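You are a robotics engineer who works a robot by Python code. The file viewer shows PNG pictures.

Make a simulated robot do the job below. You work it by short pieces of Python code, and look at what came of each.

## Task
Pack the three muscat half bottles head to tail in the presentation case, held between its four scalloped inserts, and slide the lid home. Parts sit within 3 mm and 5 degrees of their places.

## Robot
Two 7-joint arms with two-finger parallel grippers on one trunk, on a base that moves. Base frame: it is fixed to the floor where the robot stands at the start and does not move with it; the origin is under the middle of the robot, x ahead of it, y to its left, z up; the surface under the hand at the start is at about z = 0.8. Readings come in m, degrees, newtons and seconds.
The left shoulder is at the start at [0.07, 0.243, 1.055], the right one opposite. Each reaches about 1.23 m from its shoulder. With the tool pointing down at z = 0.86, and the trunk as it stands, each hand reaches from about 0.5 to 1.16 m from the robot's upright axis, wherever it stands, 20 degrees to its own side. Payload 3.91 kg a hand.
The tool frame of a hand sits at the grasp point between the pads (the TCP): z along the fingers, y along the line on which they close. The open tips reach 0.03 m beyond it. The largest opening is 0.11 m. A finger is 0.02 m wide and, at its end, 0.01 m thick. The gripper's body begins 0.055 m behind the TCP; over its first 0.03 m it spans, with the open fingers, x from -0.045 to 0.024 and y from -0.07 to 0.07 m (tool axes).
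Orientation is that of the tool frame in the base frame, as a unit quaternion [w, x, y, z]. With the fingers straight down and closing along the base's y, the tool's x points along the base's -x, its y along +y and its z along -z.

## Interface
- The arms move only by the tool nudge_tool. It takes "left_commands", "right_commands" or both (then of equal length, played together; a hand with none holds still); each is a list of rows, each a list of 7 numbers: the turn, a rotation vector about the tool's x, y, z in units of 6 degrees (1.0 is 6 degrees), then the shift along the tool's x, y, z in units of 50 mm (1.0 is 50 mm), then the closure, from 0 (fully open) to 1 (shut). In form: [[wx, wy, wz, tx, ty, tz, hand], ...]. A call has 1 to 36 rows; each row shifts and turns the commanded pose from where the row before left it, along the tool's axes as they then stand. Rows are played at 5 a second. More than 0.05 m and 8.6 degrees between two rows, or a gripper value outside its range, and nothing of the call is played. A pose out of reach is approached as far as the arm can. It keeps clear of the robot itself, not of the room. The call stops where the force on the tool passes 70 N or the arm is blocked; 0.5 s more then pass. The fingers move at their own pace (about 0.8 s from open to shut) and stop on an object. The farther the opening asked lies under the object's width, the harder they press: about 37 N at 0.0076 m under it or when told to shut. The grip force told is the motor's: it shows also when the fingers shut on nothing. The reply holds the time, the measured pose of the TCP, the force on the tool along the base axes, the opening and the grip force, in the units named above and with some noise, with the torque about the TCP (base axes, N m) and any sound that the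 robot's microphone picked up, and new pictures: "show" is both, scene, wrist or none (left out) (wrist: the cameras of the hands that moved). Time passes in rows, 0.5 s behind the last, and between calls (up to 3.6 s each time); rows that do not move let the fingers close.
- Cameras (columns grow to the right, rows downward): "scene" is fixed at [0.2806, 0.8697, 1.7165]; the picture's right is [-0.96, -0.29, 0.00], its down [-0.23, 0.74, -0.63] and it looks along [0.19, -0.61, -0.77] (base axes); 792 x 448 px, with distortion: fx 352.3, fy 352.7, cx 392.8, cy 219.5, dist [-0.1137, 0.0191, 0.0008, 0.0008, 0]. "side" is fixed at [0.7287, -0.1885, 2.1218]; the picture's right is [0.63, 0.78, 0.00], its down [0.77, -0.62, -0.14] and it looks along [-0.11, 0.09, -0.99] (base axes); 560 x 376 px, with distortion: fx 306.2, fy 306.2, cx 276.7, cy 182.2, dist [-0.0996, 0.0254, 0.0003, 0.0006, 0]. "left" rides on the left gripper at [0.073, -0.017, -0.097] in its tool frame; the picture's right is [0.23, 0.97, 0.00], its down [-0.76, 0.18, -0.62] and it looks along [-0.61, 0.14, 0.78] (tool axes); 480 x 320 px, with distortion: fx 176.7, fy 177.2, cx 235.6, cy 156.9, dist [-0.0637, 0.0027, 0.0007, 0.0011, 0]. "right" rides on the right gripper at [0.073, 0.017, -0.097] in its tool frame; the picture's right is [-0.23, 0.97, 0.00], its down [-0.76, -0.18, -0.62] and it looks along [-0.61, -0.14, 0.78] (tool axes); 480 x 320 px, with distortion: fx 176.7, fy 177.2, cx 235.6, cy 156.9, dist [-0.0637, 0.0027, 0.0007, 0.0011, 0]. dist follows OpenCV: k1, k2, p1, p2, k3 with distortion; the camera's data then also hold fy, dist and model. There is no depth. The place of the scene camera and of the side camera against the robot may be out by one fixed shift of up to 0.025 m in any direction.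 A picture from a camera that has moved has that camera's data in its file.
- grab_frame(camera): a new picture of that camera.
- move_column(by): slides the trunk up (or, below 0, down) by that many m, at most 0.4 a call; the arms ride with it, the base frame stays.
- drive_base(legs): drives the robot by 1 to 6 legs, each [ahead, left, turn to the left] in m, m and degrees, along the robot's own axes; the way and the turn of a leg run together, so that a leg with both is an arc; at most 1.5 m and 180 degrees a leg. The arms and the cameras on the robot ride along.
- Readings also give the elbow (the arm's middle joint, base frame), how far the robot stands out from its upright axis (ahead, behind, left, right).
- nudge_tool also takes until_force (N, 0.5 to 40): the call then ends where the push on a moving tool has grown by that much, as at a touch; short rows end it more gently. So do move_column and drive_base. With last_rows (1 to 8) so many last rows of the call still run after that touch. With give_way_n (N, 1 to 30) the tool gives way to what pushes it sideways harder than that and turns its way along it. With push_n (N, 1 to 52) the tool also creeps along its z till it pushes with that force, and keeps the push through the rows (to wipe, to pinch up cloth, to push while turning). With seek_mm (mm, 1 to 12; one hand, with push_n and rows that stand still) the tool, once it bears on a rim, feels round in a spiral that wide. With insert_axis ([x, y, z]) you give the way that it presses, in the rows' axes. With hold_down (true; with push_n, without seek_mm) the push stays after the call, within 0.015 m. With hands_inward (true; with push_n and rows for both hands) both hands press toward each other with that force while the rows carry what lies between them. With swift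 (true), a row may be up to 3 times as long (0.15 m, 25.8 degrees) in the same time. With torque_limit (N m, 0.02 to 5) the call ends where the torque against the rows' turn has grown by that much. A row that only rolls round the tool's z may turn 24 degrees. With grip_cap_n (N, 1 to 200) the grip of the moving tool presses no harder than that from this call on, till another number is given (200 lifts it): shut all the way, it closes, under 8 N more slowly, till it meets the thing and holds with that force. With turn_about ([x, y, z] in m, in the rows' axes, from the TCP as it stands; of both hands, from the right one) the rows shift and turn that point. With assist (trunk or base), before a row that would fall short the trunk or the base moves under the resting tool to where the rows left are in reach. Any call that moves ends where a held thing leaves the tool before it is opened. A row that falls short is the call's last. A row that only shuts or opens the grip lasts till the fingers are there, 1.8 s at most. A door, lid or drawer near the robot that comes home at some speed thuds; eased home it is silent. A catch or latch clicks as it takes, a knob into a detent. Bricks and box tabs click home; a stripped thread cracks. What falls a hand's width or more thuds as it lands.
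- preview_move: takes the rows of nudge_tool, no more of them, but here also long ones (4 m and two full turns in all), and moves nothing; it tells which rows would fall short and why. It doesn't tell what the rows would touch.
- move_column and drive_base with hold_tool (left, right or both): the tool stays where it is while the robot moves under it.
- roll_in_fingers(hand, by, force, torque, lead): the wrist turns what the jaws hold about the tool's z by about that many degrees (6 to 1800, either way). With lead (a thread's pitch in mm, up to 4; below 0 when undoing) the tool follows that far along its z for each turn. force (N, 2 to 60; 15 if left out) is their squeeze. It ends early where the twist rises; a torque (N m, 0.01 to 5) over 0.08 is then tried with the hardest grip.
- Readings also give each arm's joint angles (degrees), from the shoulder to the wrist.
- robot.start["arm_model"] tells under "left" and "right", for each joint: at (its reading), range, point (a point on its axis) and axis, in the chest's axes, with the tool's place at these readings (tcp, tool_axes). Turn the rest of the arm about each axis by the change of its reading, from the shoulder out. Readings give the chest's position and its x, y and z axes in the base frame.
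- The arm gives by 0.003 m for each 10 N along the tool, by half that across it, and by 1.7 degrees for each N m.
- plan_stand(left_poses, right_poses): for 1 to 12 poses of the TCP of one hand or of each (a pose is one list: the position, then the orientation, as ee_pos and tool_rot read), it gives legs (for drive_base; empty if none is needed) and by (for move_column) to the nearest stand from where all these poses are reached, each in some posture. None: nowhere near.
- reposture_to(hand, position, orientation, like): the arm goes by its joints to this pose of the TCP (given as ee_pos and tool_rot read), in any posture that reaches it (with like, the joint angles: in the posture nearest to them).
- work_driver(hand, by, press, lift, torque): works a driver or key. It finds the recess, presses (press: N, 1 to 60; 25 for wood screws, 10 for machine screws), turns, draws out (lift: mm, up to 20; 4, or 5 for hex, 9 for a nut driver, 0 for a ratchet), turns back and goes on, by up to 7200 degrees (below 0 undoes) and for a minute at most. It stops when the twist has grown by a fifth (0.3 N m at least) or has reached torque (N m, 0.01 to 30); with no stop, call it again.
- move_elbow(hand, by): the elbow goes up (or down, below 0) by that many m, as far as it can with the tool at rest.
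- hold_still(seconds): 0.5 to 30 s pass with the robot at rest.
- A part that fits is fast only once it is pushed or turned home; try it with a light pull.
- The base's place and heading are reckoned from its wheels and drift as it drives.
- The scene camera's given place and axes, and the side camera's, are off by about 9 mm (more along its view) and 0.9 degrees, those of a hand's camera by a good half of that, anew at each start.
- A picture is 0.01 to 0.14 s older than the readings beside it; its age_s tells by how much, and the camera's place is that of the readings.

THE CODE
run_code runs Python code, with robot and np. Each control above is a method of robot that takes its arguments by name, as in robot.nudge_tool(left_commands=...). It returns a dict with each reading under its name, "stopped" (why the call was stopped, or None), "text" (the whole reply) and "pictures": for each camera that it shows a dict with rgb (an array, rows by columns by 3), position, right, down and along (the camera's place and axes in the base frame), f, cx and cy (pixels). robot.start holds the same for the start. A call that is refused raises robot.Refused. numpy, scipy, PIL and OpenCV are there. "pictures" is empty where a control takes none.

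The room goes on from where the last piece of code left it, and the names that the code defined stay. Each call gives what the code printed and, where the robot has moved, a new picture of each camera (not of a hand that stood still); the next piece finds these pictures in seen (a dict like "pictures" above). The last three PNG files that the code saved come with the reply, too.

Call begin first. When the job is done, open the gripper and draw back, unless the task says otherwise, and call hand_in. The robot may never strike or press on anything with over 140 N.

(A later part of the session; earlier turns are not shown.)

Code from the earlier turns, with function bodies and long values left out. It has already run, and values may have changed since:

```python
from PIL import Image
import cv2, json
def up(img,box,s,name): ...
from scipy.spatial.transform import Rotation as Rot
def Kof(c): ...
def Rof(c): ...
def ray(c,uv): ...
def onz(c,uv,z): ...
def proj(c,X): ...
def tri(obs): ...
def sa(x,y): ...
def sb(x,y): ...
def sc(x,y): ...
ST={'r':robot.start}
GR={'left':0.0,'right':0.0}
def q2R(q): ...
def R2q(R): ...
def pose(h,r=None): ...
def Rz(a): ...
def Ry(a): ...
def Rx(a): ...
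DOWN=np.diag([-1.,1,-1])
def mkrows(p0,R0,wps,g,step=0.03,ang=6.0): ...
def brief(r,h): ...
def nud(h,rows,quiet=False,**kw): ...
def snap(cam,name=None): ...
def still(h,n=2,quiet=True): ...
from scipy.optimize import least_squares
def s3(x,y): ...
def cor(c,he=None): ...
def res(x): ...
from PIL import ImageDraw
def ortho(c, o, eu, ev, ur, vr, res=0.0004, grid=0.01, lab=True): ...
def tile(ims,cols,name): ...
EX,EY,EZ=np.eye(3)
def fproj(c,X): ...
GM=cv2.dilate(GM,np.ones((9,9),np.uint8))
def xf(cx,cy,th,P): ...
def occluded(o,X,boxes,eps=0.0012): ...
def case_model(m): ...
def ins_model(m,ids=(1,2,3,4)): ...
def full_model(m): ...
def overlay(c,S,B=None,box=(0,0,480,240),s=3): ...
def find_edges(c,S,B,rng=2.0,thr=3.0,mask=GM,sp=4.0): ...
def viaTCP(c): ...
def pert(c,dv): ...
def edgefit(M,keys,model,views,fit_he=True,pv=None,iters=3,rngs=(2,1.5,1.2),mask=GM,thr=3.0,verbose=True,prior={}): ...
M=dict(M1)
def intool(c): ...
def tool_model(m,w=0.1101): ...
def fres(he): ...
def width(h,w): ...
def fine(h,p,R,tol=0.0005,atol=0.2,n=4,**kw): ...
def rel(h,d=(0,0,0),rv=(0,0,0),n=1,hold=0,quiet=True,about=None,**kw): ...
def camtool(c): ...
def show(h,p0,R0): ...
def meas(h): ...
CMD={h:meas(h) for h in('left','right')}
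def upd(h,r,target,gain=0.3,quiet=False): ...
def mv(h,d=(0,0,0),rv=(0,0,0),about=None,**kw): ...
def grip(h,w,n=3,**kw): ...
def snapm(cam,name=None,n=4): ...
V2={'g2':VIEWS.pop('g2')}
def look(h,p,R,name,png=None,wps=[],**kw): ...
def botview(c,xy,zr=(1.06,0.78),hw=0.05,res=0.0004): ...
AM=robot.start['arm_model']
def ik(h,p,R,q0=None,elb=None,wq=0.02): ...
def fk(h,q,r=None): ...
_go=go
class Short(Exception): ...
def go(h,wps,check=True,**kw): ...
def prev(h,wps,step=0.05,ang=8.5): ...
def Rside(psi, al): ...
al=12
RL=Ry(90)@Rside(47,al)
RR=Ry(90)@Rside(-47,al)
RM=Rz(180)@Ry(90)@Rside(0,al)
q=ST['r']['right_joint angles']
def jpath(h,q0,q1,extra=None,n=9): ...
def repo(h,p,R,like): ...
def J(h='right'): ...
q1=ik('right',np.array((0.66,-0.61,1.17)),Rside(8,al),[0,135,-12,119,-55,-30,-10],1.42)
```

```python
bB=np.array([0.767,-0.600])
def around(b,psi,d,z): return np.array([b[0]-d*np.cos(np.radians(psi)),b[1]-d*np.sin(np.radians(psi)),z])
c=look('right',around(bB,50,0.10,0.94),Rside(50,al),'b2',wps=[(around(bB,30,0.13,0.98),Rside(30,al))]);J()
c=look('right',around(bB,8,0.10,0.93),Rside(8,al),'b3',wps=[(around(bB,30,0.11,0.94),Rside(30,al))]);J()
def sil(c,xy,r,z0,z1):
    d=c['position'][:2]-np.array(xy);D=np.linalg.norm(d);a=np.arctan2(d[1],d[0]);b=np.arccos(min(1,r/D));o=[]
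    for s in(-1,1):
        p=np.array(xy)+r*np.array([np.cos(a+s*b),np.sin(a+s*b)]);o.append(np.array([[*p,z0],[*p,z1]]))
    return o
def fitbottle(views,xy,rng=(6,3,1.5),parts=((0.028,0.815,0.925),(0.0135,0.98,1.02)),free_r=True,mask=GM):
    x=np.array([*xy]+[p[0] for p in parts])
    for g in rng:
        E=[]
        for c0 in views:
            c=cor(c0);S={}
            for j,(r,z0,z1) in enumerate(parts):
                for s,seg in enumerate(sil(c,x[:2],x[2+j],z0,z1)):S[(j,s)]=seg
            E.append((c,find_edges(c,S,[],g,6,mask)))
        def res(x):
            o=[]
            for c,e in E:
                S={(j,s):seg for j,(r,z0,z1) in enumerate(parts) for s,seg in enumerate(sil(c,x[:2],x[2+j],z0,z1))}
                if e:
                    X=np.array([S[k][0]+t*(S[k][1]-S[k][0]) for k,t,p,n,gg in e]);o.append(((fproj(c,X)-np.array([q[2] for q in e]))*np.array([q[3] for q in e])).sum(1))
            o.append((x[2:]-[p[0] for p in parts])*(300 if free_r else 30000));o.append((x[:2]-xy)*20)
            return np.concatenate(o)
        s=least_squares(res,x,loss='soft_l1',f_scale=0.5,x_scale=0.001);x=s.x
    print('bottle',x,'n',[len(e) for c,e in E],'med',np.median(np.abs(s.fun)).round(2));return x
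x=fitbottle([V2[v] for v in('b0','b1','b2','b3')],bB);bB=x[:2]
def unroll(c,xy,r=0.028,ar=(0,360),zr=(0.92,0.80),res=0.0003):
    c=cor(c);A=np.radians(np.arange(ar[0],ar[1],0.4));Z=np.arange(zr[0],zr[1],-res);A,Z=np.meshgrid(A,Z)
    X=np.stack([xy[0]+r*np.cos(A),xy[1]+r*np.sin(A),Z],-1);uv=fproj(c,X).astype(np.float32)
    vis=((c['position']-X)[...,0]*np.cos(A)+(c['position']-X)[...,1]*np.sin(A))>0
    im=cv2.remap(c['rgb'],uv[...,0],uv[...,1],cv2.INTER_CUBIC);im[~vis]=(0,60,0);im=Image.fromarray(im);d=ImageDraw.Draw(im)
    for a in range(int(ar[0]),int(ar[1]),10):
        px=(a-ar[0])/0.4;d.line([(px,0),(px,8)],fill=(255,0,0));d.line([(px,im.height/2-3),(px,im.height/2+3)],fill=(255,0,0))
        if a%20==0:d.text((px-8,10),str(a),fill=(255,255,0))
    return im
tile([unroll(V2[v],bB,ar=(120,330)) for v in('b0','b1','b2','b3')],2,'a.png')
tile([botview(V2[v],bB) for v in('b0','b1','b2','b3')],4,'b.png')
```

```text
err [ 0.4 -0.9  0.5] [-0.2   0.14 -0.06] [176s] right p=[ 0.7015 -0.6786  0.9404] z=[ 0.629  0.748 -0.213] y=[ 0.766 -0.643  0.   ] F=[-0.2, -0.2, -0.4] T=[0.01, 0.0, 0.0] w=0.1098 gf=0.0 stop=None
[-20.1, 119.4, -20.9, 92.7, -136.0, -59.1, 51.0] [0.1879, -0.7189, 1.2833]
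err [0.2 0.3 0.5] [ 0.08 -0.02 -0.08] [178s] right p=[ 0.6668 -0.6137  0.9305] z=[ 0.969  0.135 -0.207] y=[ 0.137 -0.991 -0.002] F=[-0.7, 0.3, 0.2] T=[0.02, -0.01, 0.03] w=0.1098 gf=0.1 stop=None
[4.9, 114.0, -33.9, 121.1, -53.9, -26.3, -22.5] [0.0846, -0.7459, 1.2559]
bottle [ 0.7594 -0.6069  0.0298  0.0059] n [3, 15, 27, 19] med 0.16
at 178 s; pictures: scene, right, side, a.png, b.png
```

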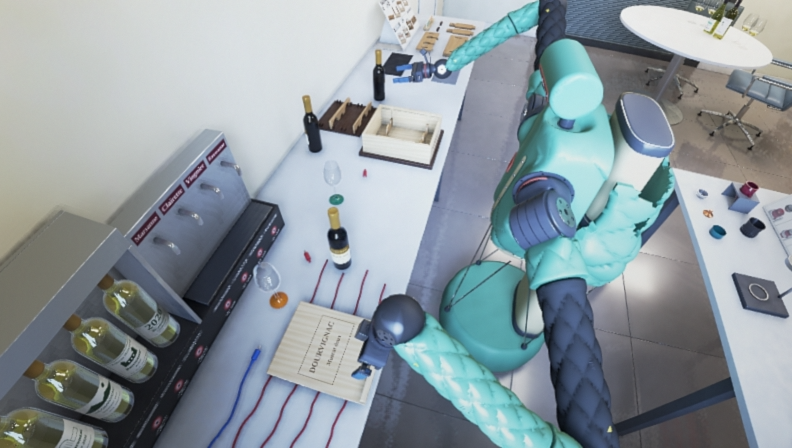

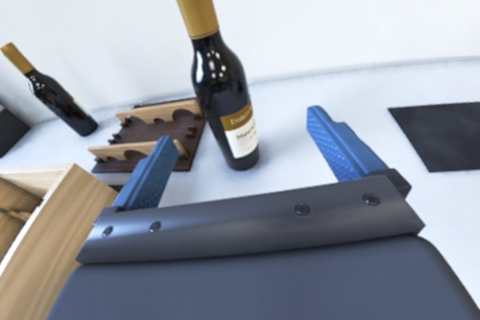

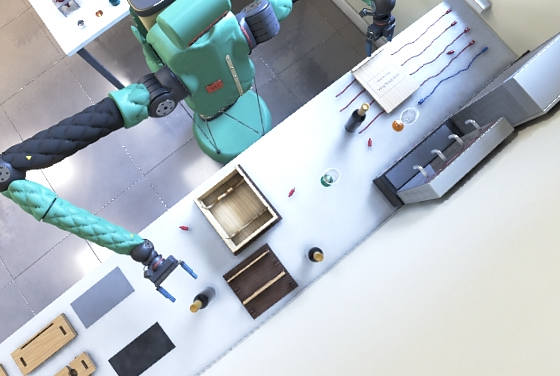

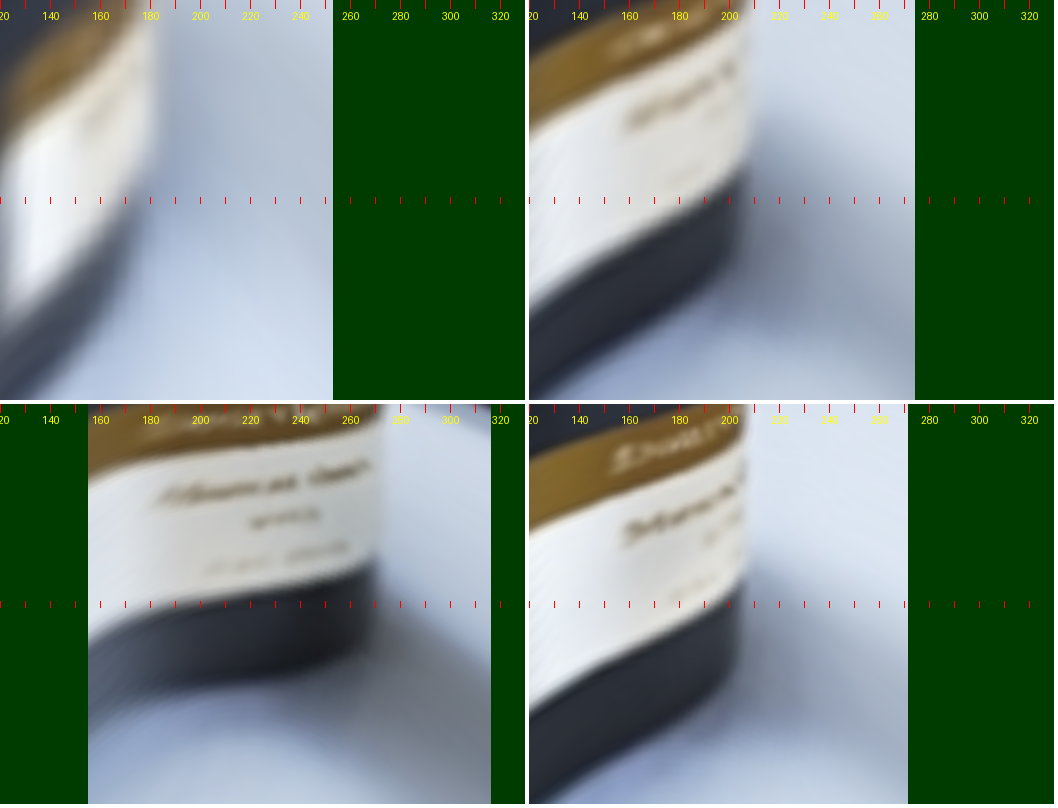

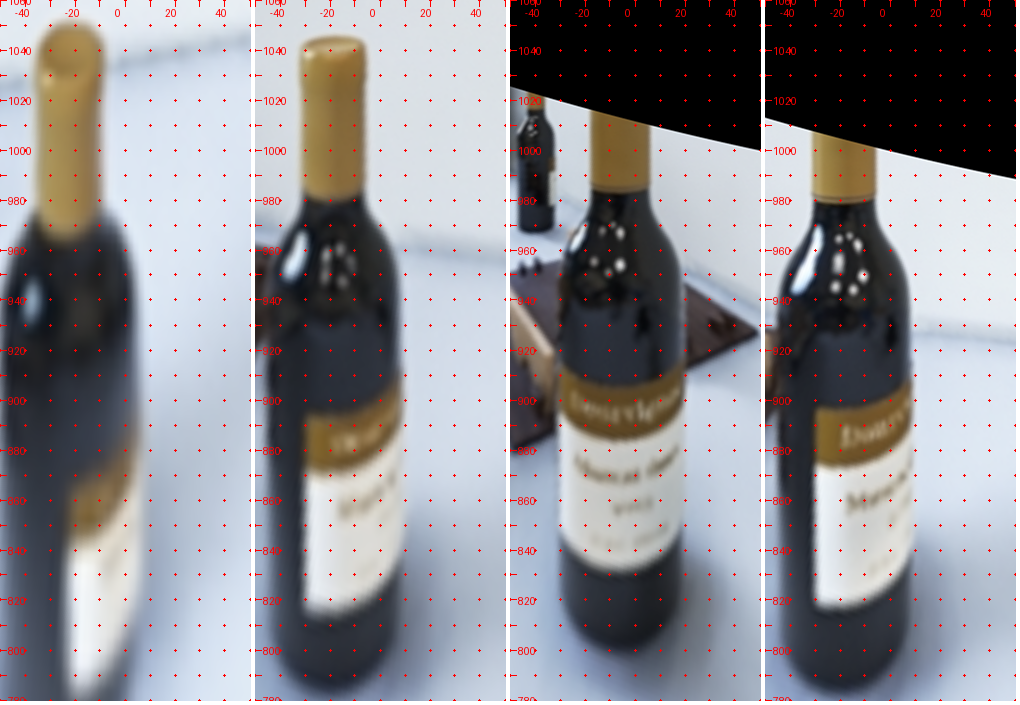

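```python
def bearing(b,offs):
    A=[];y=[]
    for c,o in offs:
        p=cor(c)['position'][:2];d=np.array(b)-p;d/=np.linalg.norm(d);e=np.array([d[1],-d[0]]);q=np.array(b)+e*o;d=q-p;d/=np.linalg.norm(d);n=np.array([d[1],-d[0]]);A.append(n);y.append(n@p)
    return np.linalg.lstsq(np.array(A),np.array(y),rcond=None)[0]
b=bearing(bB,[(V2['b0'],-0.022),(V2['b1'],-0.018),(V2['b2'],-0.005),(V2['b3'],-0.017)]);print(b)
x=fitbottle([V2[v] for v in('b0','b1','b2','b3')],b,rng=(3,2,1.5));bB=x[:2]
tile([unroll(V2[v],bB,r=x[2],ar=(120,330)) for v in('b0','b1','b2','b3')],2,'a.png')
tile([botview(V2[v],bB) for v in('b0','b1','b2','b3')],4,'b.png')
```

```text
[ 0.7671 -0.5861]
bottle [ 0.7659 -0.5858  0.0278  0.0134] n [16, 34, 44, 44] med 0.37
at 178 s; pictures: a.png, b.png
```

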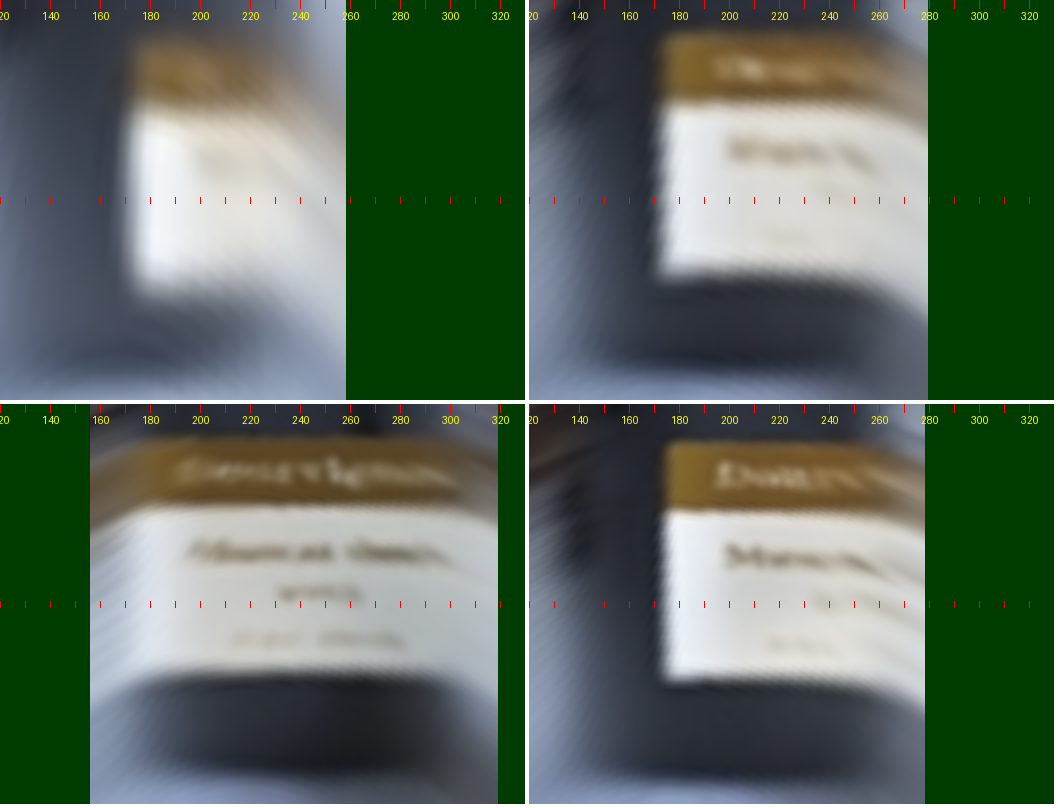

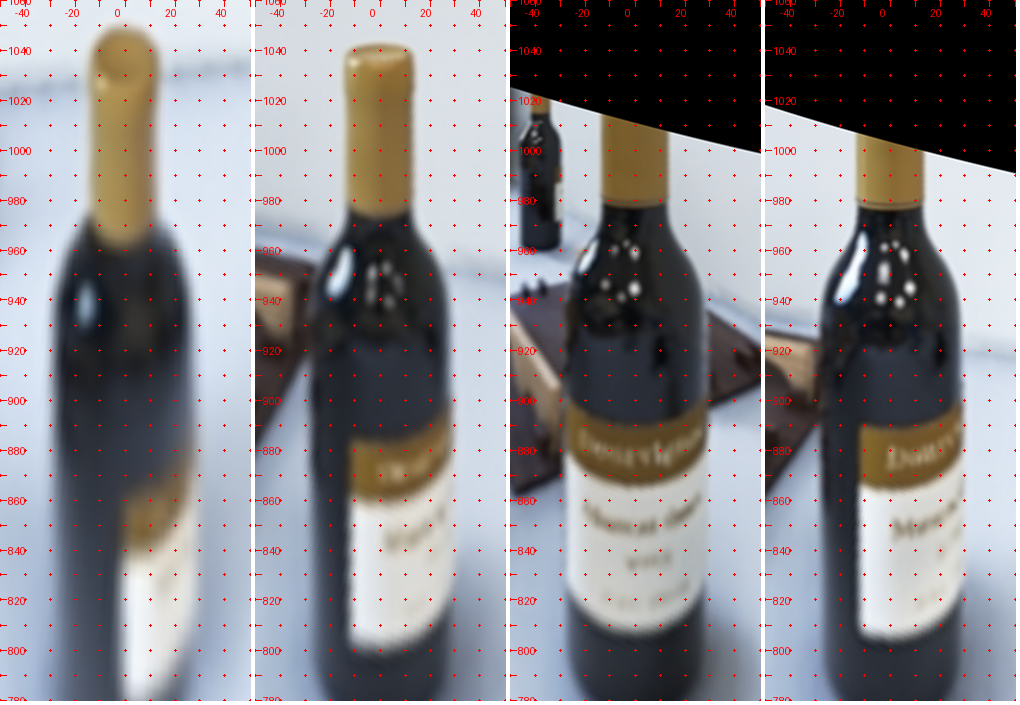

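```python
psi=20.5;Rs=Rside(psi,0);zg=0.890
grip('right',0.085)
go('right',[(around(bB,psi,0.09,0.90),Rs)],step=0.015,ang=4);J()
go('right',[(around(bB,psi,0.07,zg),Rs)],step=0.01)
c=snapm('right','b4')
GM0=GM.copy()
def gmask(h,w):
    ct=intool(snapm(h,None,1));m=np.zeros((320,480),np.uint8)
    for s in(-1,1):
        for lo,hi in(((-0.01,w/2,-0.0),(0.01,w/2+0.01,0.03)),((-0.01,w/2,-0.05),(0.01,w/2+0.015,0.0)),((-0.012,w/2,-0.06),(0.016,w/2+0.018,-0.045))):
            P=np.array([[x,s*y,z] for x in(lo[0],hi[0]) for y in(lo[1],hi[1]) for z in(lo[2],hi[2])]);cv2.fillConvexPoly(m,cv2.convexHull(fproj(ct,P).astype(np.int32)),1)
    P=np.array([[0.024,y,-0.057] for y in np.linspace(-0.055,0.055,12)]);uv=fproj(ct,P);cv2.fillPoly(m,[np.r_[uv,[[uv[-1,0]+45,uv[-1,1]+55],[480,320],[0,320],[uv[0,0]-45,uv[0,1]+55]]].astype(np.int32)],1)
    return cv2.dilate(m,np.ones((7,7),np.uint8))
m85=gmask('right',0.085)
x=fitbottle([c],bB,rng=(3,2,1.5),free_r=False,parts=((0.0278,0.815,0.925),(0.0134,0.98,1.02)),mask=m85)
x=fitbottle([c,V2['b2'],V2['b3']],bB,rng=(3,2,1.5),mask=m85|GM)
up(c['rgb'],(0,0,480,240),3,'a.png')
```

```text
err [0.  0.6 0.4] [0.07 0.02 0.02] [179s] right p=[ 0.6667 -0.6133  0.9306] z=[ 0.969  0.138 -0.207] y=[ 0.14  -0.99  -0.002] F=[-0.7, 0.3, 0.6] T=[0.01, 0.0, 0.02] w=0.0847 gf=0.0 stop=None
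err [-0.8 -0.1  1. ] [-0.11 -0.25 -0.22] [181s] right p=[ 0.6796 -0.6179  0.9001] z=[0.938 0.345 0.002] y=[ 0.345 -0.938  0.003] F=[-0.3, 0.1, 0.3] T=[-0.01, -0.02, 0.0] w=0.0847 gf=0.1 stop=None
[12.5, 102.6, -40.9, 113.3, -95.2, -30.9, 5.0] [0.0796, -0.7737, 1.1582]
err [ 0.3 -0.3 -0. ] [-0.04 -0.17 -0.21] [182s] right p=[ 0.6995 -0.6114  0.8896] z=[0.938 0.347 0.003] y=[ 0.347 -0.938  0.002] F=[1.0, 0.0, -1.1] T=[-0.02, -0.04, 0.04] w=0.0847 gf=0.1 stop=None
bottle [ 0.7664 -0.5855  0.0278  0.0134] n [44] med 0.3
bottle [ 0.7658 -0.5859  0.0277  0.0135] n [46, 44, 44] med 0.32
at 182 s; pictures: scene, right, side, a.png
```

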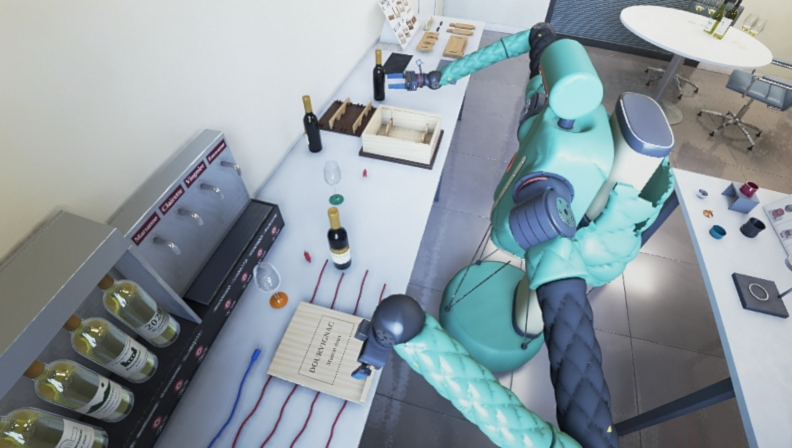

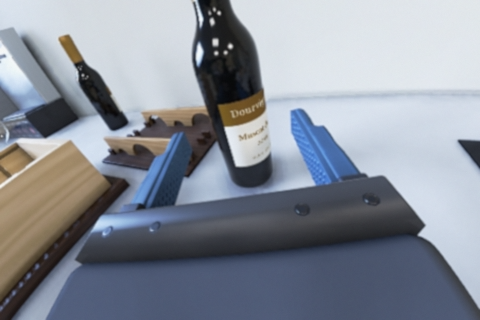

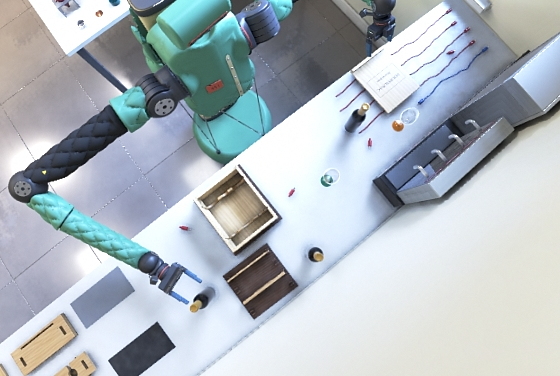

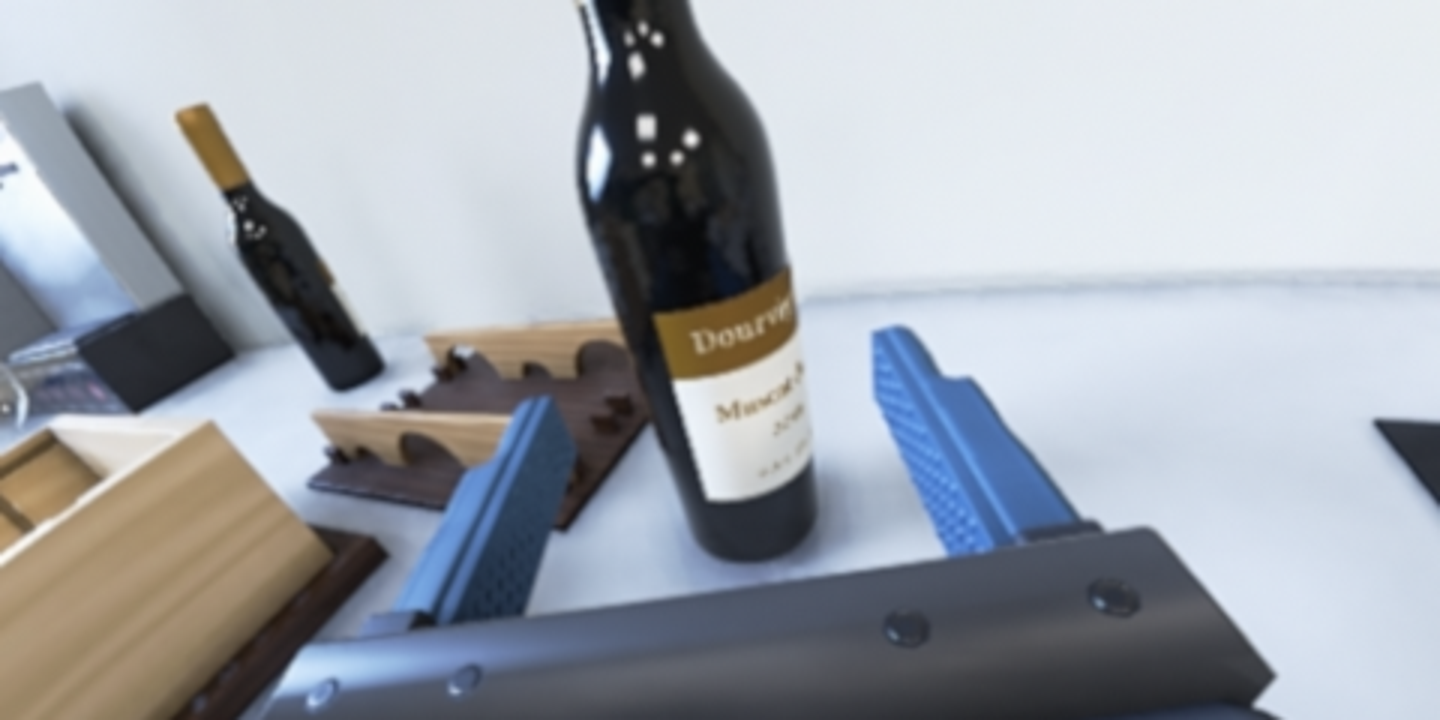

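```python
bB=np.array([0.766,-0.5858])
go('right',[(around(bB,psi,0.024,zg),Rs)],step=0.005,until_force=3,hold=2)
assert not ST['r']['stopped']
grip('right',0.062)
c=snapm('right','b5')
def fit_in_tool(c,w,x0=(0,0.024),xr=(-0.06,0.035),r=0.0278,free_ang=False):
    # bottle axis along tool x; returns (y,z) of axis in the tool frame
    ct=intool(c); T=np.array([[0,1,0],[0,0,1],[1,0,0.]])
    d=dict(ct);d['position']=T@ct['position'];d['right'],d['down'],d['along']=(T@Rof(ct)).T
    return fitbottle([d],np.array(x0),rng=(4,2,1.5),parts=((r,xr[0],xr[1]),),free_r=False,mask=gmask('right',w))
fit_in_tool(c,0.062)
r=robot.hold_still(seconds=1);F0=np.array(r['right_wrist_force']);T0=np.array(r['right_wrist_torque']);print(F0,T0)
grip('right',0.054,grip_cap_n=200);grip('right',0.0)
c=snapm('right','b6');fit_in_tool(c,0.055)
PG=CMD['right']
mv('right',(0,0,0.012),step=0.003,gain=0)
r=robot.hold_still(seconds=1);ST['r']=r;brief(r,'right')
c=snapm('right','b7');fit_in_tool(c,0.055)
up(c['rgb'],(0,0,480,240),3,'a.png')
```

```text
err [-0.3 -0.4 -0.2] [-0.13 -0.23 -0.1 ] [184s] right p=[ 0.7427 -0.5953  0.8895] z=[0.937 0.351 0.002] y=[ 0.351 -0.937  0.003] F=[0.2, -0.3, -0.1] T=[-0.03, -0.04, -0.02] w=0.0847 gf=0.0 stop=None
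err [-0.4 -0.9 -0.1] [-0.   -0.07  0.38] [185s] right p=[ 0.742  -0.5959  0.889 ] z=[0.935 0.355 0.004] y=[ 0.355 -0.935  0.002] F=[0.0, 0.9, 0.1] T=[0.0, 0.03, -0.03] w=0.0618 gf=0.0 stop=None
bottle [0.0002 0.024  0.0278] n [35] med 0.32
[-0.3  0.7  0.1] [-0.03  0.01 -0.01]
err [-0.9  0.9  0.7] [0.04 0.02 0.11] [187s] right p=[ 0.7407 -0.5939  0.8898] z=[0.936 0.353 0.   ] y=[ 0.353 -0.936  0.   ] F=[-0.4, -0.7, -0.4] T=[0.01, 0.0, 0.0] w=0.0573 gf=15.0 stop=None
err [-0.9  1.   0.7] [ 0.01 -0.03  0.06] [188s] right p=[ 0.7407 -0.5939  0.8898] z=[0.936 0.352 0.001] y=[ 0.352 -0.936  0.002] F=[0.4, -0.8, 1.0] T=[0.02, 0.02, 0.04] w=0.057 gf=36.2 stop=None
bottle [-0.0002  0.0249  0.0278] n [25] med 0.34
err [-0.1 -1.1  0.4] [-0.08  0.38  0.02] [189s] right p=[ 0.7431 -0.5953  0.9022] z=[ 0.937  0.349 -0.006] y=[ 0.349 -0.937  0.   ] F=[0.0, 0.1, -6.8] T=[-0.06, 0.17, 0.01] w=0.057 gf=36.0 stop=None
[190s] right p=[ 0.7424 -0.5956  0.9006] z=[ 0.938  0.348 -0.003] y=[ 0.348 -0.938 -0.   ] F=[-0.5, 0.0, -7.1] T=[-0.05, 0.18, 0.0] w=0.057 gf=35.8 stop=None
bottle [-0.      0.0243  0.0278] n [27] med 0.41
at 190 s; pictures: scene, right, side, a.png
```

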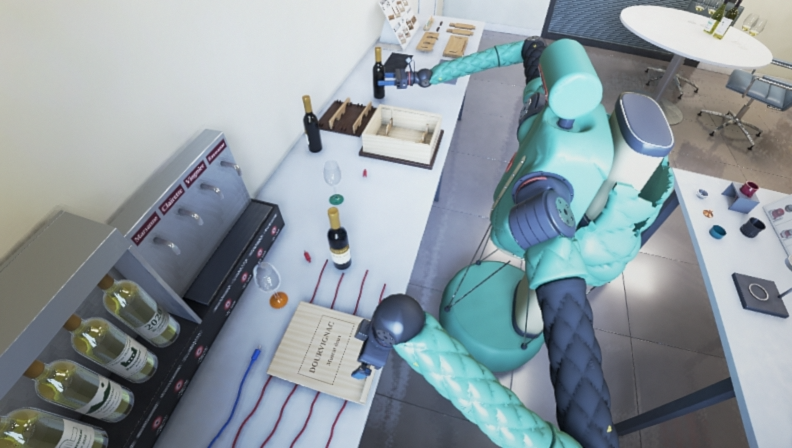

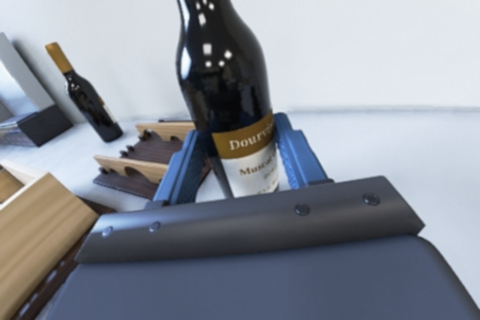

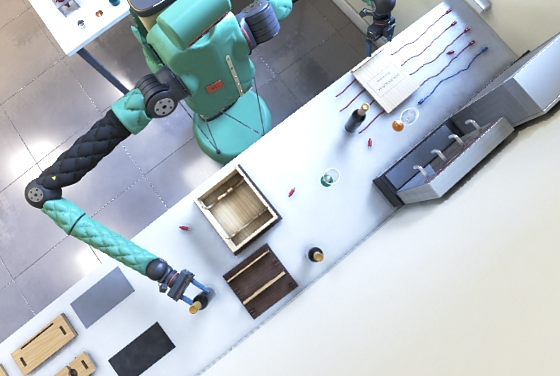

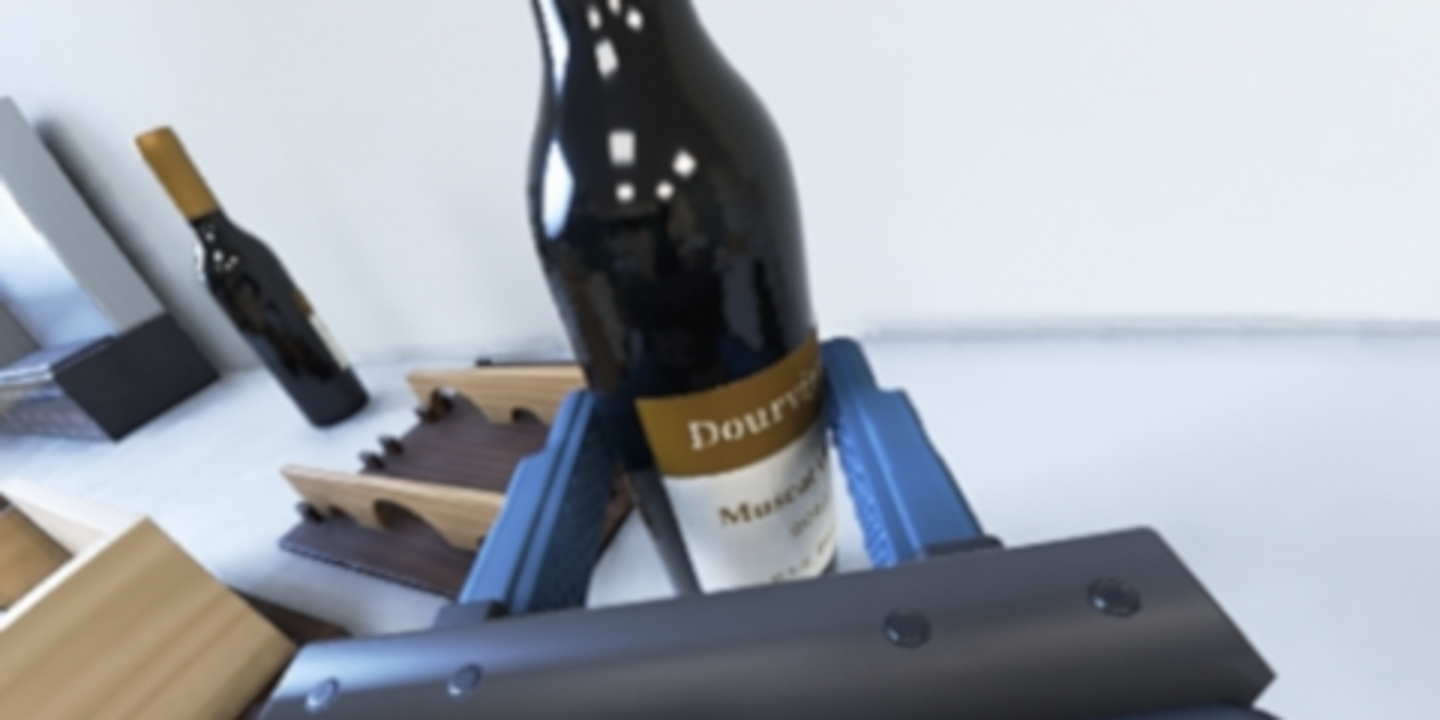

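```python
al=0
RL=Ry(90)@Rside(47,0);RR=Ry(90)@Rside(-47,0);RM=DOWN.copy()
DZ=0.0243
def tcp(b,R): return np.array(b,float)-R[:,2]*DZ
W=[(tcp((0.765,-0.586,0.94),Rs),Rs),(tcp((0.68,-0.60,0.95),Rside(0,0)),Rside(0,0))]
W2=[(tcp((0.66,-0.62,0.95),Ry(45)@Rside(-20,0)),Ry(45)@Rside(-20,0)),(tcp((0.64,-0.62,0.93),Ry(90)@Rside(-20,0)),Ry(90)@Rside(-20,0))]
prev('right',W+W2+[(tcp((0.60,-0.6,0.97),RR),RR),(tcp((0.535,-0.342,0.97),RR),RR),(tcp((0.535,-0.342,0.846),RR),RR)])
go('right',W,step=0.012,ang=3,gain=0);J()
go('right',W2[:1],step=0.012,ang=3,gain=0);J()
c=snapm('right','b8');fit_in_tool(c,0.057)
go('right',W2[1:],step=0.012,ang=3,gain=0);J()
r=robot.hold_still(seconds=2);ST['r']=r;brief(r,'right')
c=snapm('right','b9');fit_in_tool(c,0.057)
tile([Image.fromarray(V2[v]['rgb']).crop((140,0,340,210)).resize((600,630),Image.BICUBIC) for v in('b7','b9')],2,'a.png')
```

```text
29 every row is in reach
err [-0.7 -0.   0.2] [-0.13 -0.13  0.33] [193s] right p=[ 0.6538 -0.6002  0.9499] z=[1.    0.006 0.003] y=[ 0.006 -1.     0.003] F=[0.2, -0.2, -7.4] T=[0.01, 0.19, 0.01] w=0.057 gf=36.5 stop=None
[13.8, 108.6, -39.9, 125.9, -44.9, -40.1, -36.9] [0.0637, -0.7631, 1.2067]
err [0.5 0.  0. ] [-0.26  0.06 -0.08] [197s] right p=[ 0.6435 -0.6123  0.9655] z=[ 0.664 -0.346 -0.663] y=[-0.243 -0.938  0.247] F=[0.4, -0.3, -7.7] T=[0.05, 0.07, 0.01] w=0.057 gf=35.7 stop=None
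[-12.3, 146.8, -23.3, 126.2, 28.8, -25.2, -67.1] [0.1968, -0.5535, 1.4861]
bottle [0.0001 0.0245 0.0278] n [29] med 0.26
err [ 0.7 -1.3  0.6] [ 0.14 -0.    0.19] [201s] right p=[ 0.6403 -0.6128  0.9539] z=[ 0.001 -0.339 -0.941] y=[ 0.004 -0.941  0.339] F=[0.1, -0.4, -6.1] T=[0.03, 0.03, 0.0] w=0.057 gf=36.5 stop=None
[-17.6, 134.3, -4.1, 111.7, 104.6, -62.0, -153.1] [0.2186, -0.6322, 1.4056]
[203s] right p=[ 0.6401 -0.6125  0.9539] z=[ 0.002 -0.339 -0.941] y=[ 0.002 -0.941  0.339] F=[0.1, 0.0, -7.2] T=[0.09, -0.01, -0.02] w=0.057 gf=37.3 stop=None
bottle [0.0002 0.0244 0.0278] n [27] med 0.41
at 203 s; pictures: scene, right, side, a.png
```

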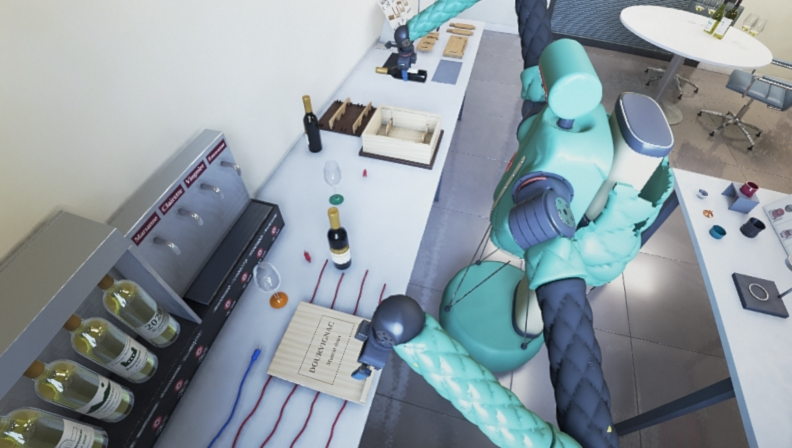

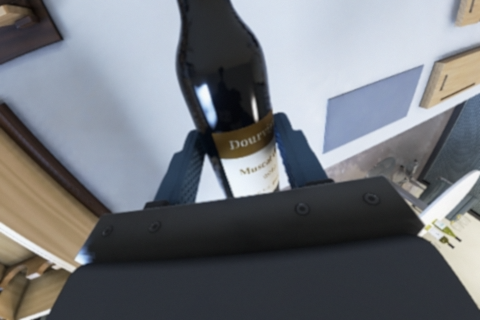

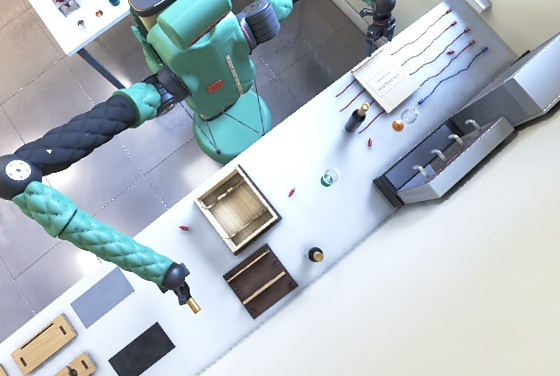

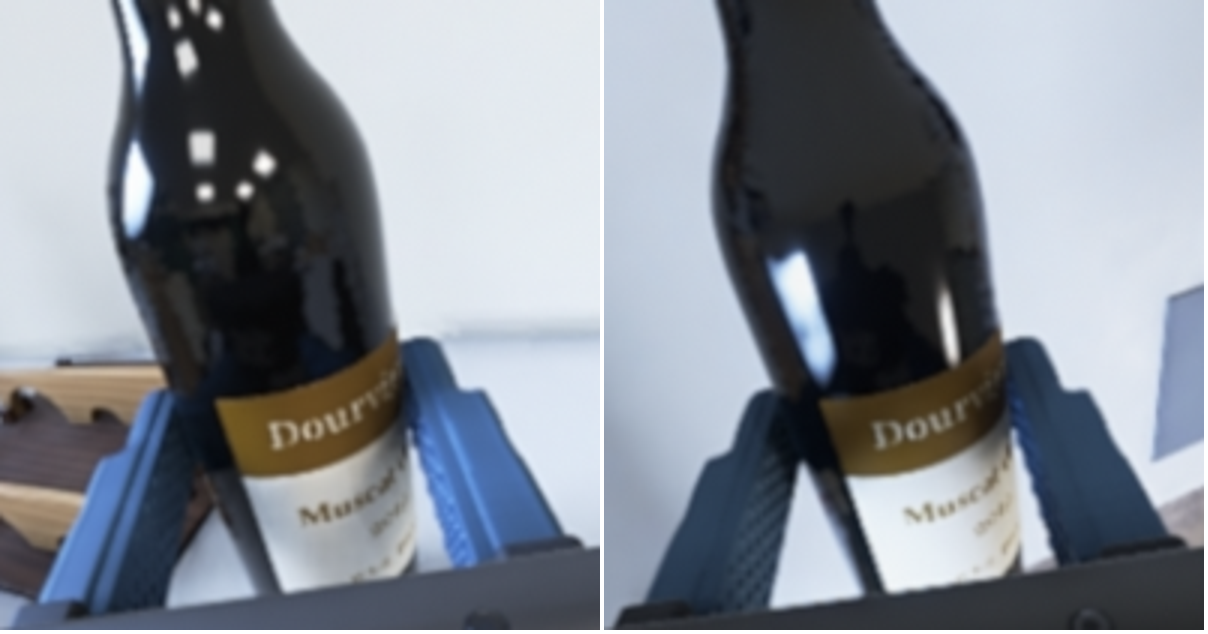

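```python
M.update(ts=0.011,W=0.2200,zf=0.811,Hn=0.8855,tf=0.0112,tn=0.0112,cy=-0.2752,cx=0.5641,L=0.2697,H=0.8975,wa=0.011,wb=0.007)
bt=np.array([0.5355,-0.3412,0.8453])
go('right',[(tcp((0.60,-0.58,0.99),RR),RR),(tcp(bt+[0,0.006,0.14],RR),RR)],step=0.015,ang=3);J()
go('right',[(tcp(bt+[0,0.006,0.115],RR),RR)],step=0.008)
go('right',[(tcp(bt+[0,0.006,0.095],RR),RR)],step=0.005,until_force=3,hold=2);J()
c=snapm('right','p1');S,B=case_model(M);overlay(c,S,B).save('a.png')
ortho(c,(0,0,0.8975),EX,EY,(0.42,0.72),(-0.16,-0.40),0.00025).save('b.png')
```

```text
err [-0.2 -0.8 -1. ] [-0.03  0.14 -0.03] [209s] right p=[ 0.534  -0.3184  1.001 ] z=[-0.002 -0.732 -0.682] y=[ 0.001 -0.682  0.732] F=[0.3, 1.0, -6.2] T=[0.15, 0.02, 0.01] w=0.057 gf=36.6 stop=None
[-35.2, 140.6, 37.8, 134.8, 99.0, -101.6, -108.1] [0.3413, -0.5664, 1.3915]
err [ 0.  -1.4 -1. ] [-0.07  0.17 -0.  ] [210s] right p=[ 0.5342 -0.3182  0.9763] z=[-0.002 -0.732 -0.682] y=[ 0.001 -0.682  0.732] F=[0.0, 0.3, -6.2] T=[0.11, 0.04, 0.0] w=0.057 gf=36.3 stop=None
err [-1.4 -0.3  0. ] [-0.04  0.27 -0.02] [211s] right p=[ 0.5332 -0.3176  0.9568] z=[-0.003 -0.732 -0.682] y=[ 0.003 -0.682  0.732] F=[-0.5, 0.5, -7.4] T=[0.1, 0.01, -0.02] w=0.057 gf=36.4 stop=None
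[-39.6, 141.5, 36.6, 135.4, 95.9, -99.3, -104.4] [0.3689, -0.5618, 1.372]
at 211 s; pictures: scene, right, side, a.png, b.png
```

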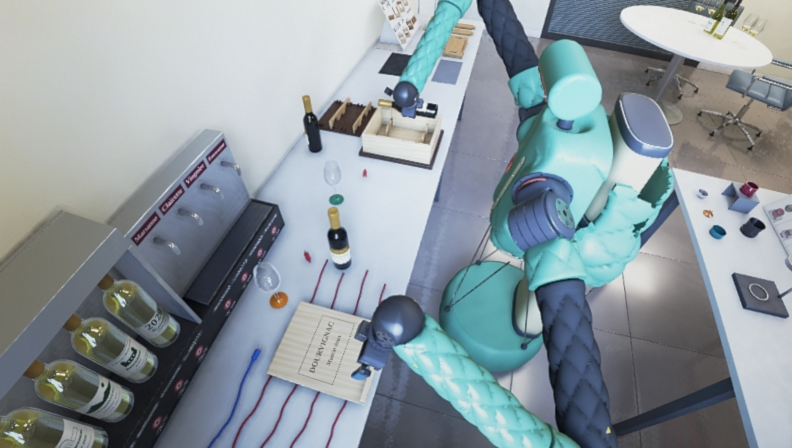

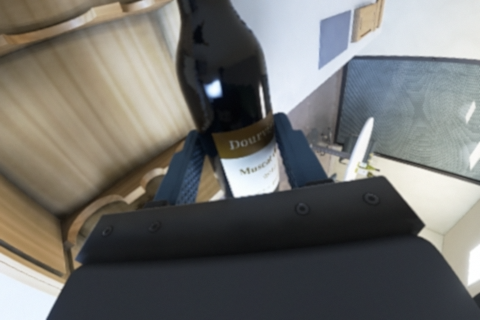

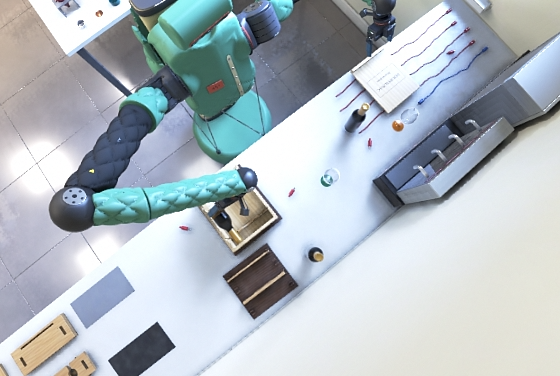

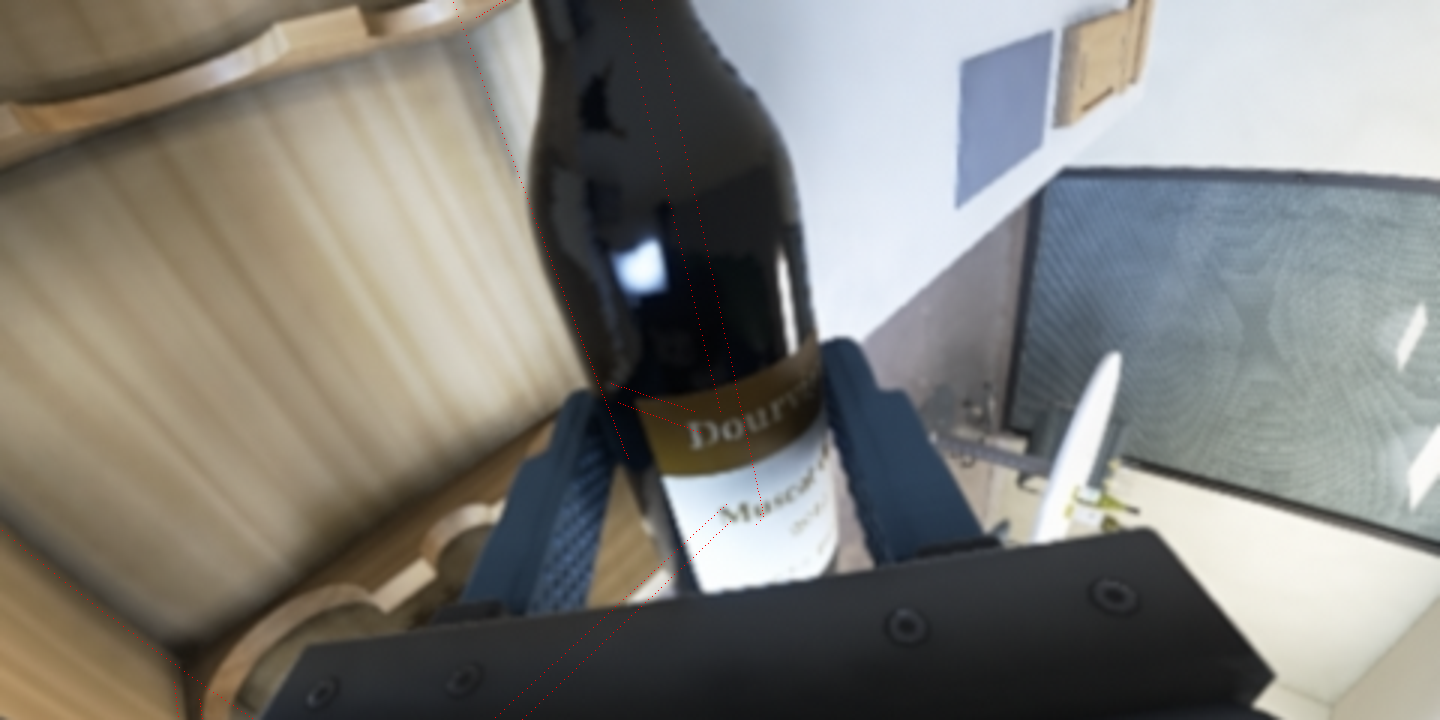

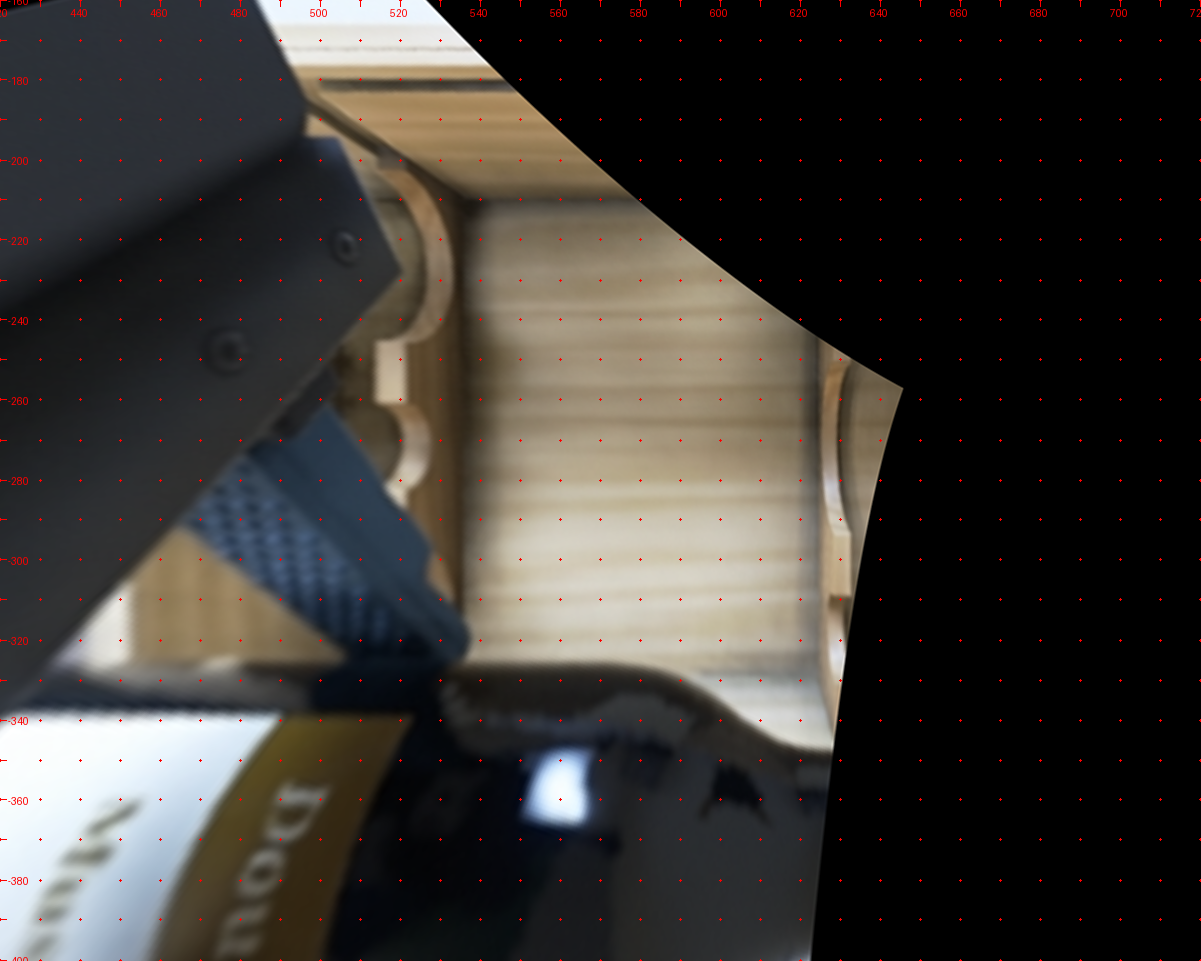

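```python
def axis_pt(h='right',m=False):
    p,R=meas(h) if m else CMD[h]; return p+R[:,2]*DZ
go('right',[(tcp(bt+[0,0.006,0.06],RR),RR)],step=0.003,until_force=3,gain=0.15)
assert not ST['r']['stopped']
go('right',[(tcp(bt+[0,0.004,0.028],RR),RR)],step=0.003,until_force=3,gain=0.15)
assert not ST['r']['stopped']
print(axis_pt())
r=mv('right',(-0.012,0,0),step=0.0006,until_force=2,gain=0,hold=0);a0=axis_pt();print('near',a0)
r=mv('right',(0.004,0,0),step=0.002,gain=0)
r=mv('right',(0.016,0,0),step=0.0006,until_force=2,gain=0,hold=0);a1=axis_pt();print('far',a1)
c=snapm('right','p2');up(c['rgb'],(0,0,480,240),3,'a.png')
```

```text
err [ 0.1 -0.2 -0.3] [-0.03  0.3  -0.02] [214s] right p=[ 0.5348 -0.3171  0.9216] z=[-0.003 -0.732 -0.682] y=[ 0.003 -0.682  0.732] F=[0.0, -0.3, -7.3] T=[0.13, -0.04, -0.02] w=0.057 gf=36.0 stop=None
err [-1.  -0.9  0.1] [-0.01  0.28 -0.02] [217s] right p=[ 0.534  -0.3199  0.8902] z=[-0.003 -0.732 -0.682] y=[ 0.003 -0.682  0.732] F=[-0.3, 0.2, -7.1] T=[0.16, -0.02, 0.0] w=0.057 gf=36.6 stop=None
[ 0.5353 -0.3373  0.8733]
[220s] right p=[ 0.5279 -0.3207  0.8905] z=[-0.002 -0.732 -0.682] y=[ 0.001 -0.682  0.732] F=[2.1, 0.3, -7.1] T=[0.1, -0.06, -0.02] w=0.057 gf=36.5 stop=stopped in row 13 (right hand): the force on the tool changed by as much as was asked; the commanded pose now lies on the row's line, as far along as the tool got
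   >> stopped in row 13 (right hand): the force on the tool changed by as much as was asked; the commanded pose now lies on the row's line, as far along as the tool got
near [ 0.5284 -0.3383  0.8736]
err [ 0.6  0.9 -0.9] [-0.01  0.2   0.02] [220s] right p=[ 0.5341 -0.3202  0.8892] z=[-0.003 -0.732 -0.682] y=[ 0.003 -0.682  0.732] F=[0.8, 0.3, -7.1] T=[0.13, 0.05, 0.0] w=0.057 gf=36.4 stop=None
[222s] right p=[ 0.5363 -0.3202  0.89  ] z=[-0.003 -0.732 -0.682] y=[ 0.003 -0.682  0.732] F=[-1.6, 0.8, -7.2] T=[0.11, 0.03, 0.04] w=0.057 gf=36.5 stop=stopped in row 8 (right hand): the force on the tool changed by as much as was asked; the commanded pose now lies on the row's line, as far along as the tool got
   >> stopped in row 8 (right hand): the force on the tool changed by as much as was asked; the commanded pose now lies on the row's line, as far along as the tool got
far [ 0.537  -0.3382  0.8736]
at 222 s; pictures: scene, right, side, a.png
```

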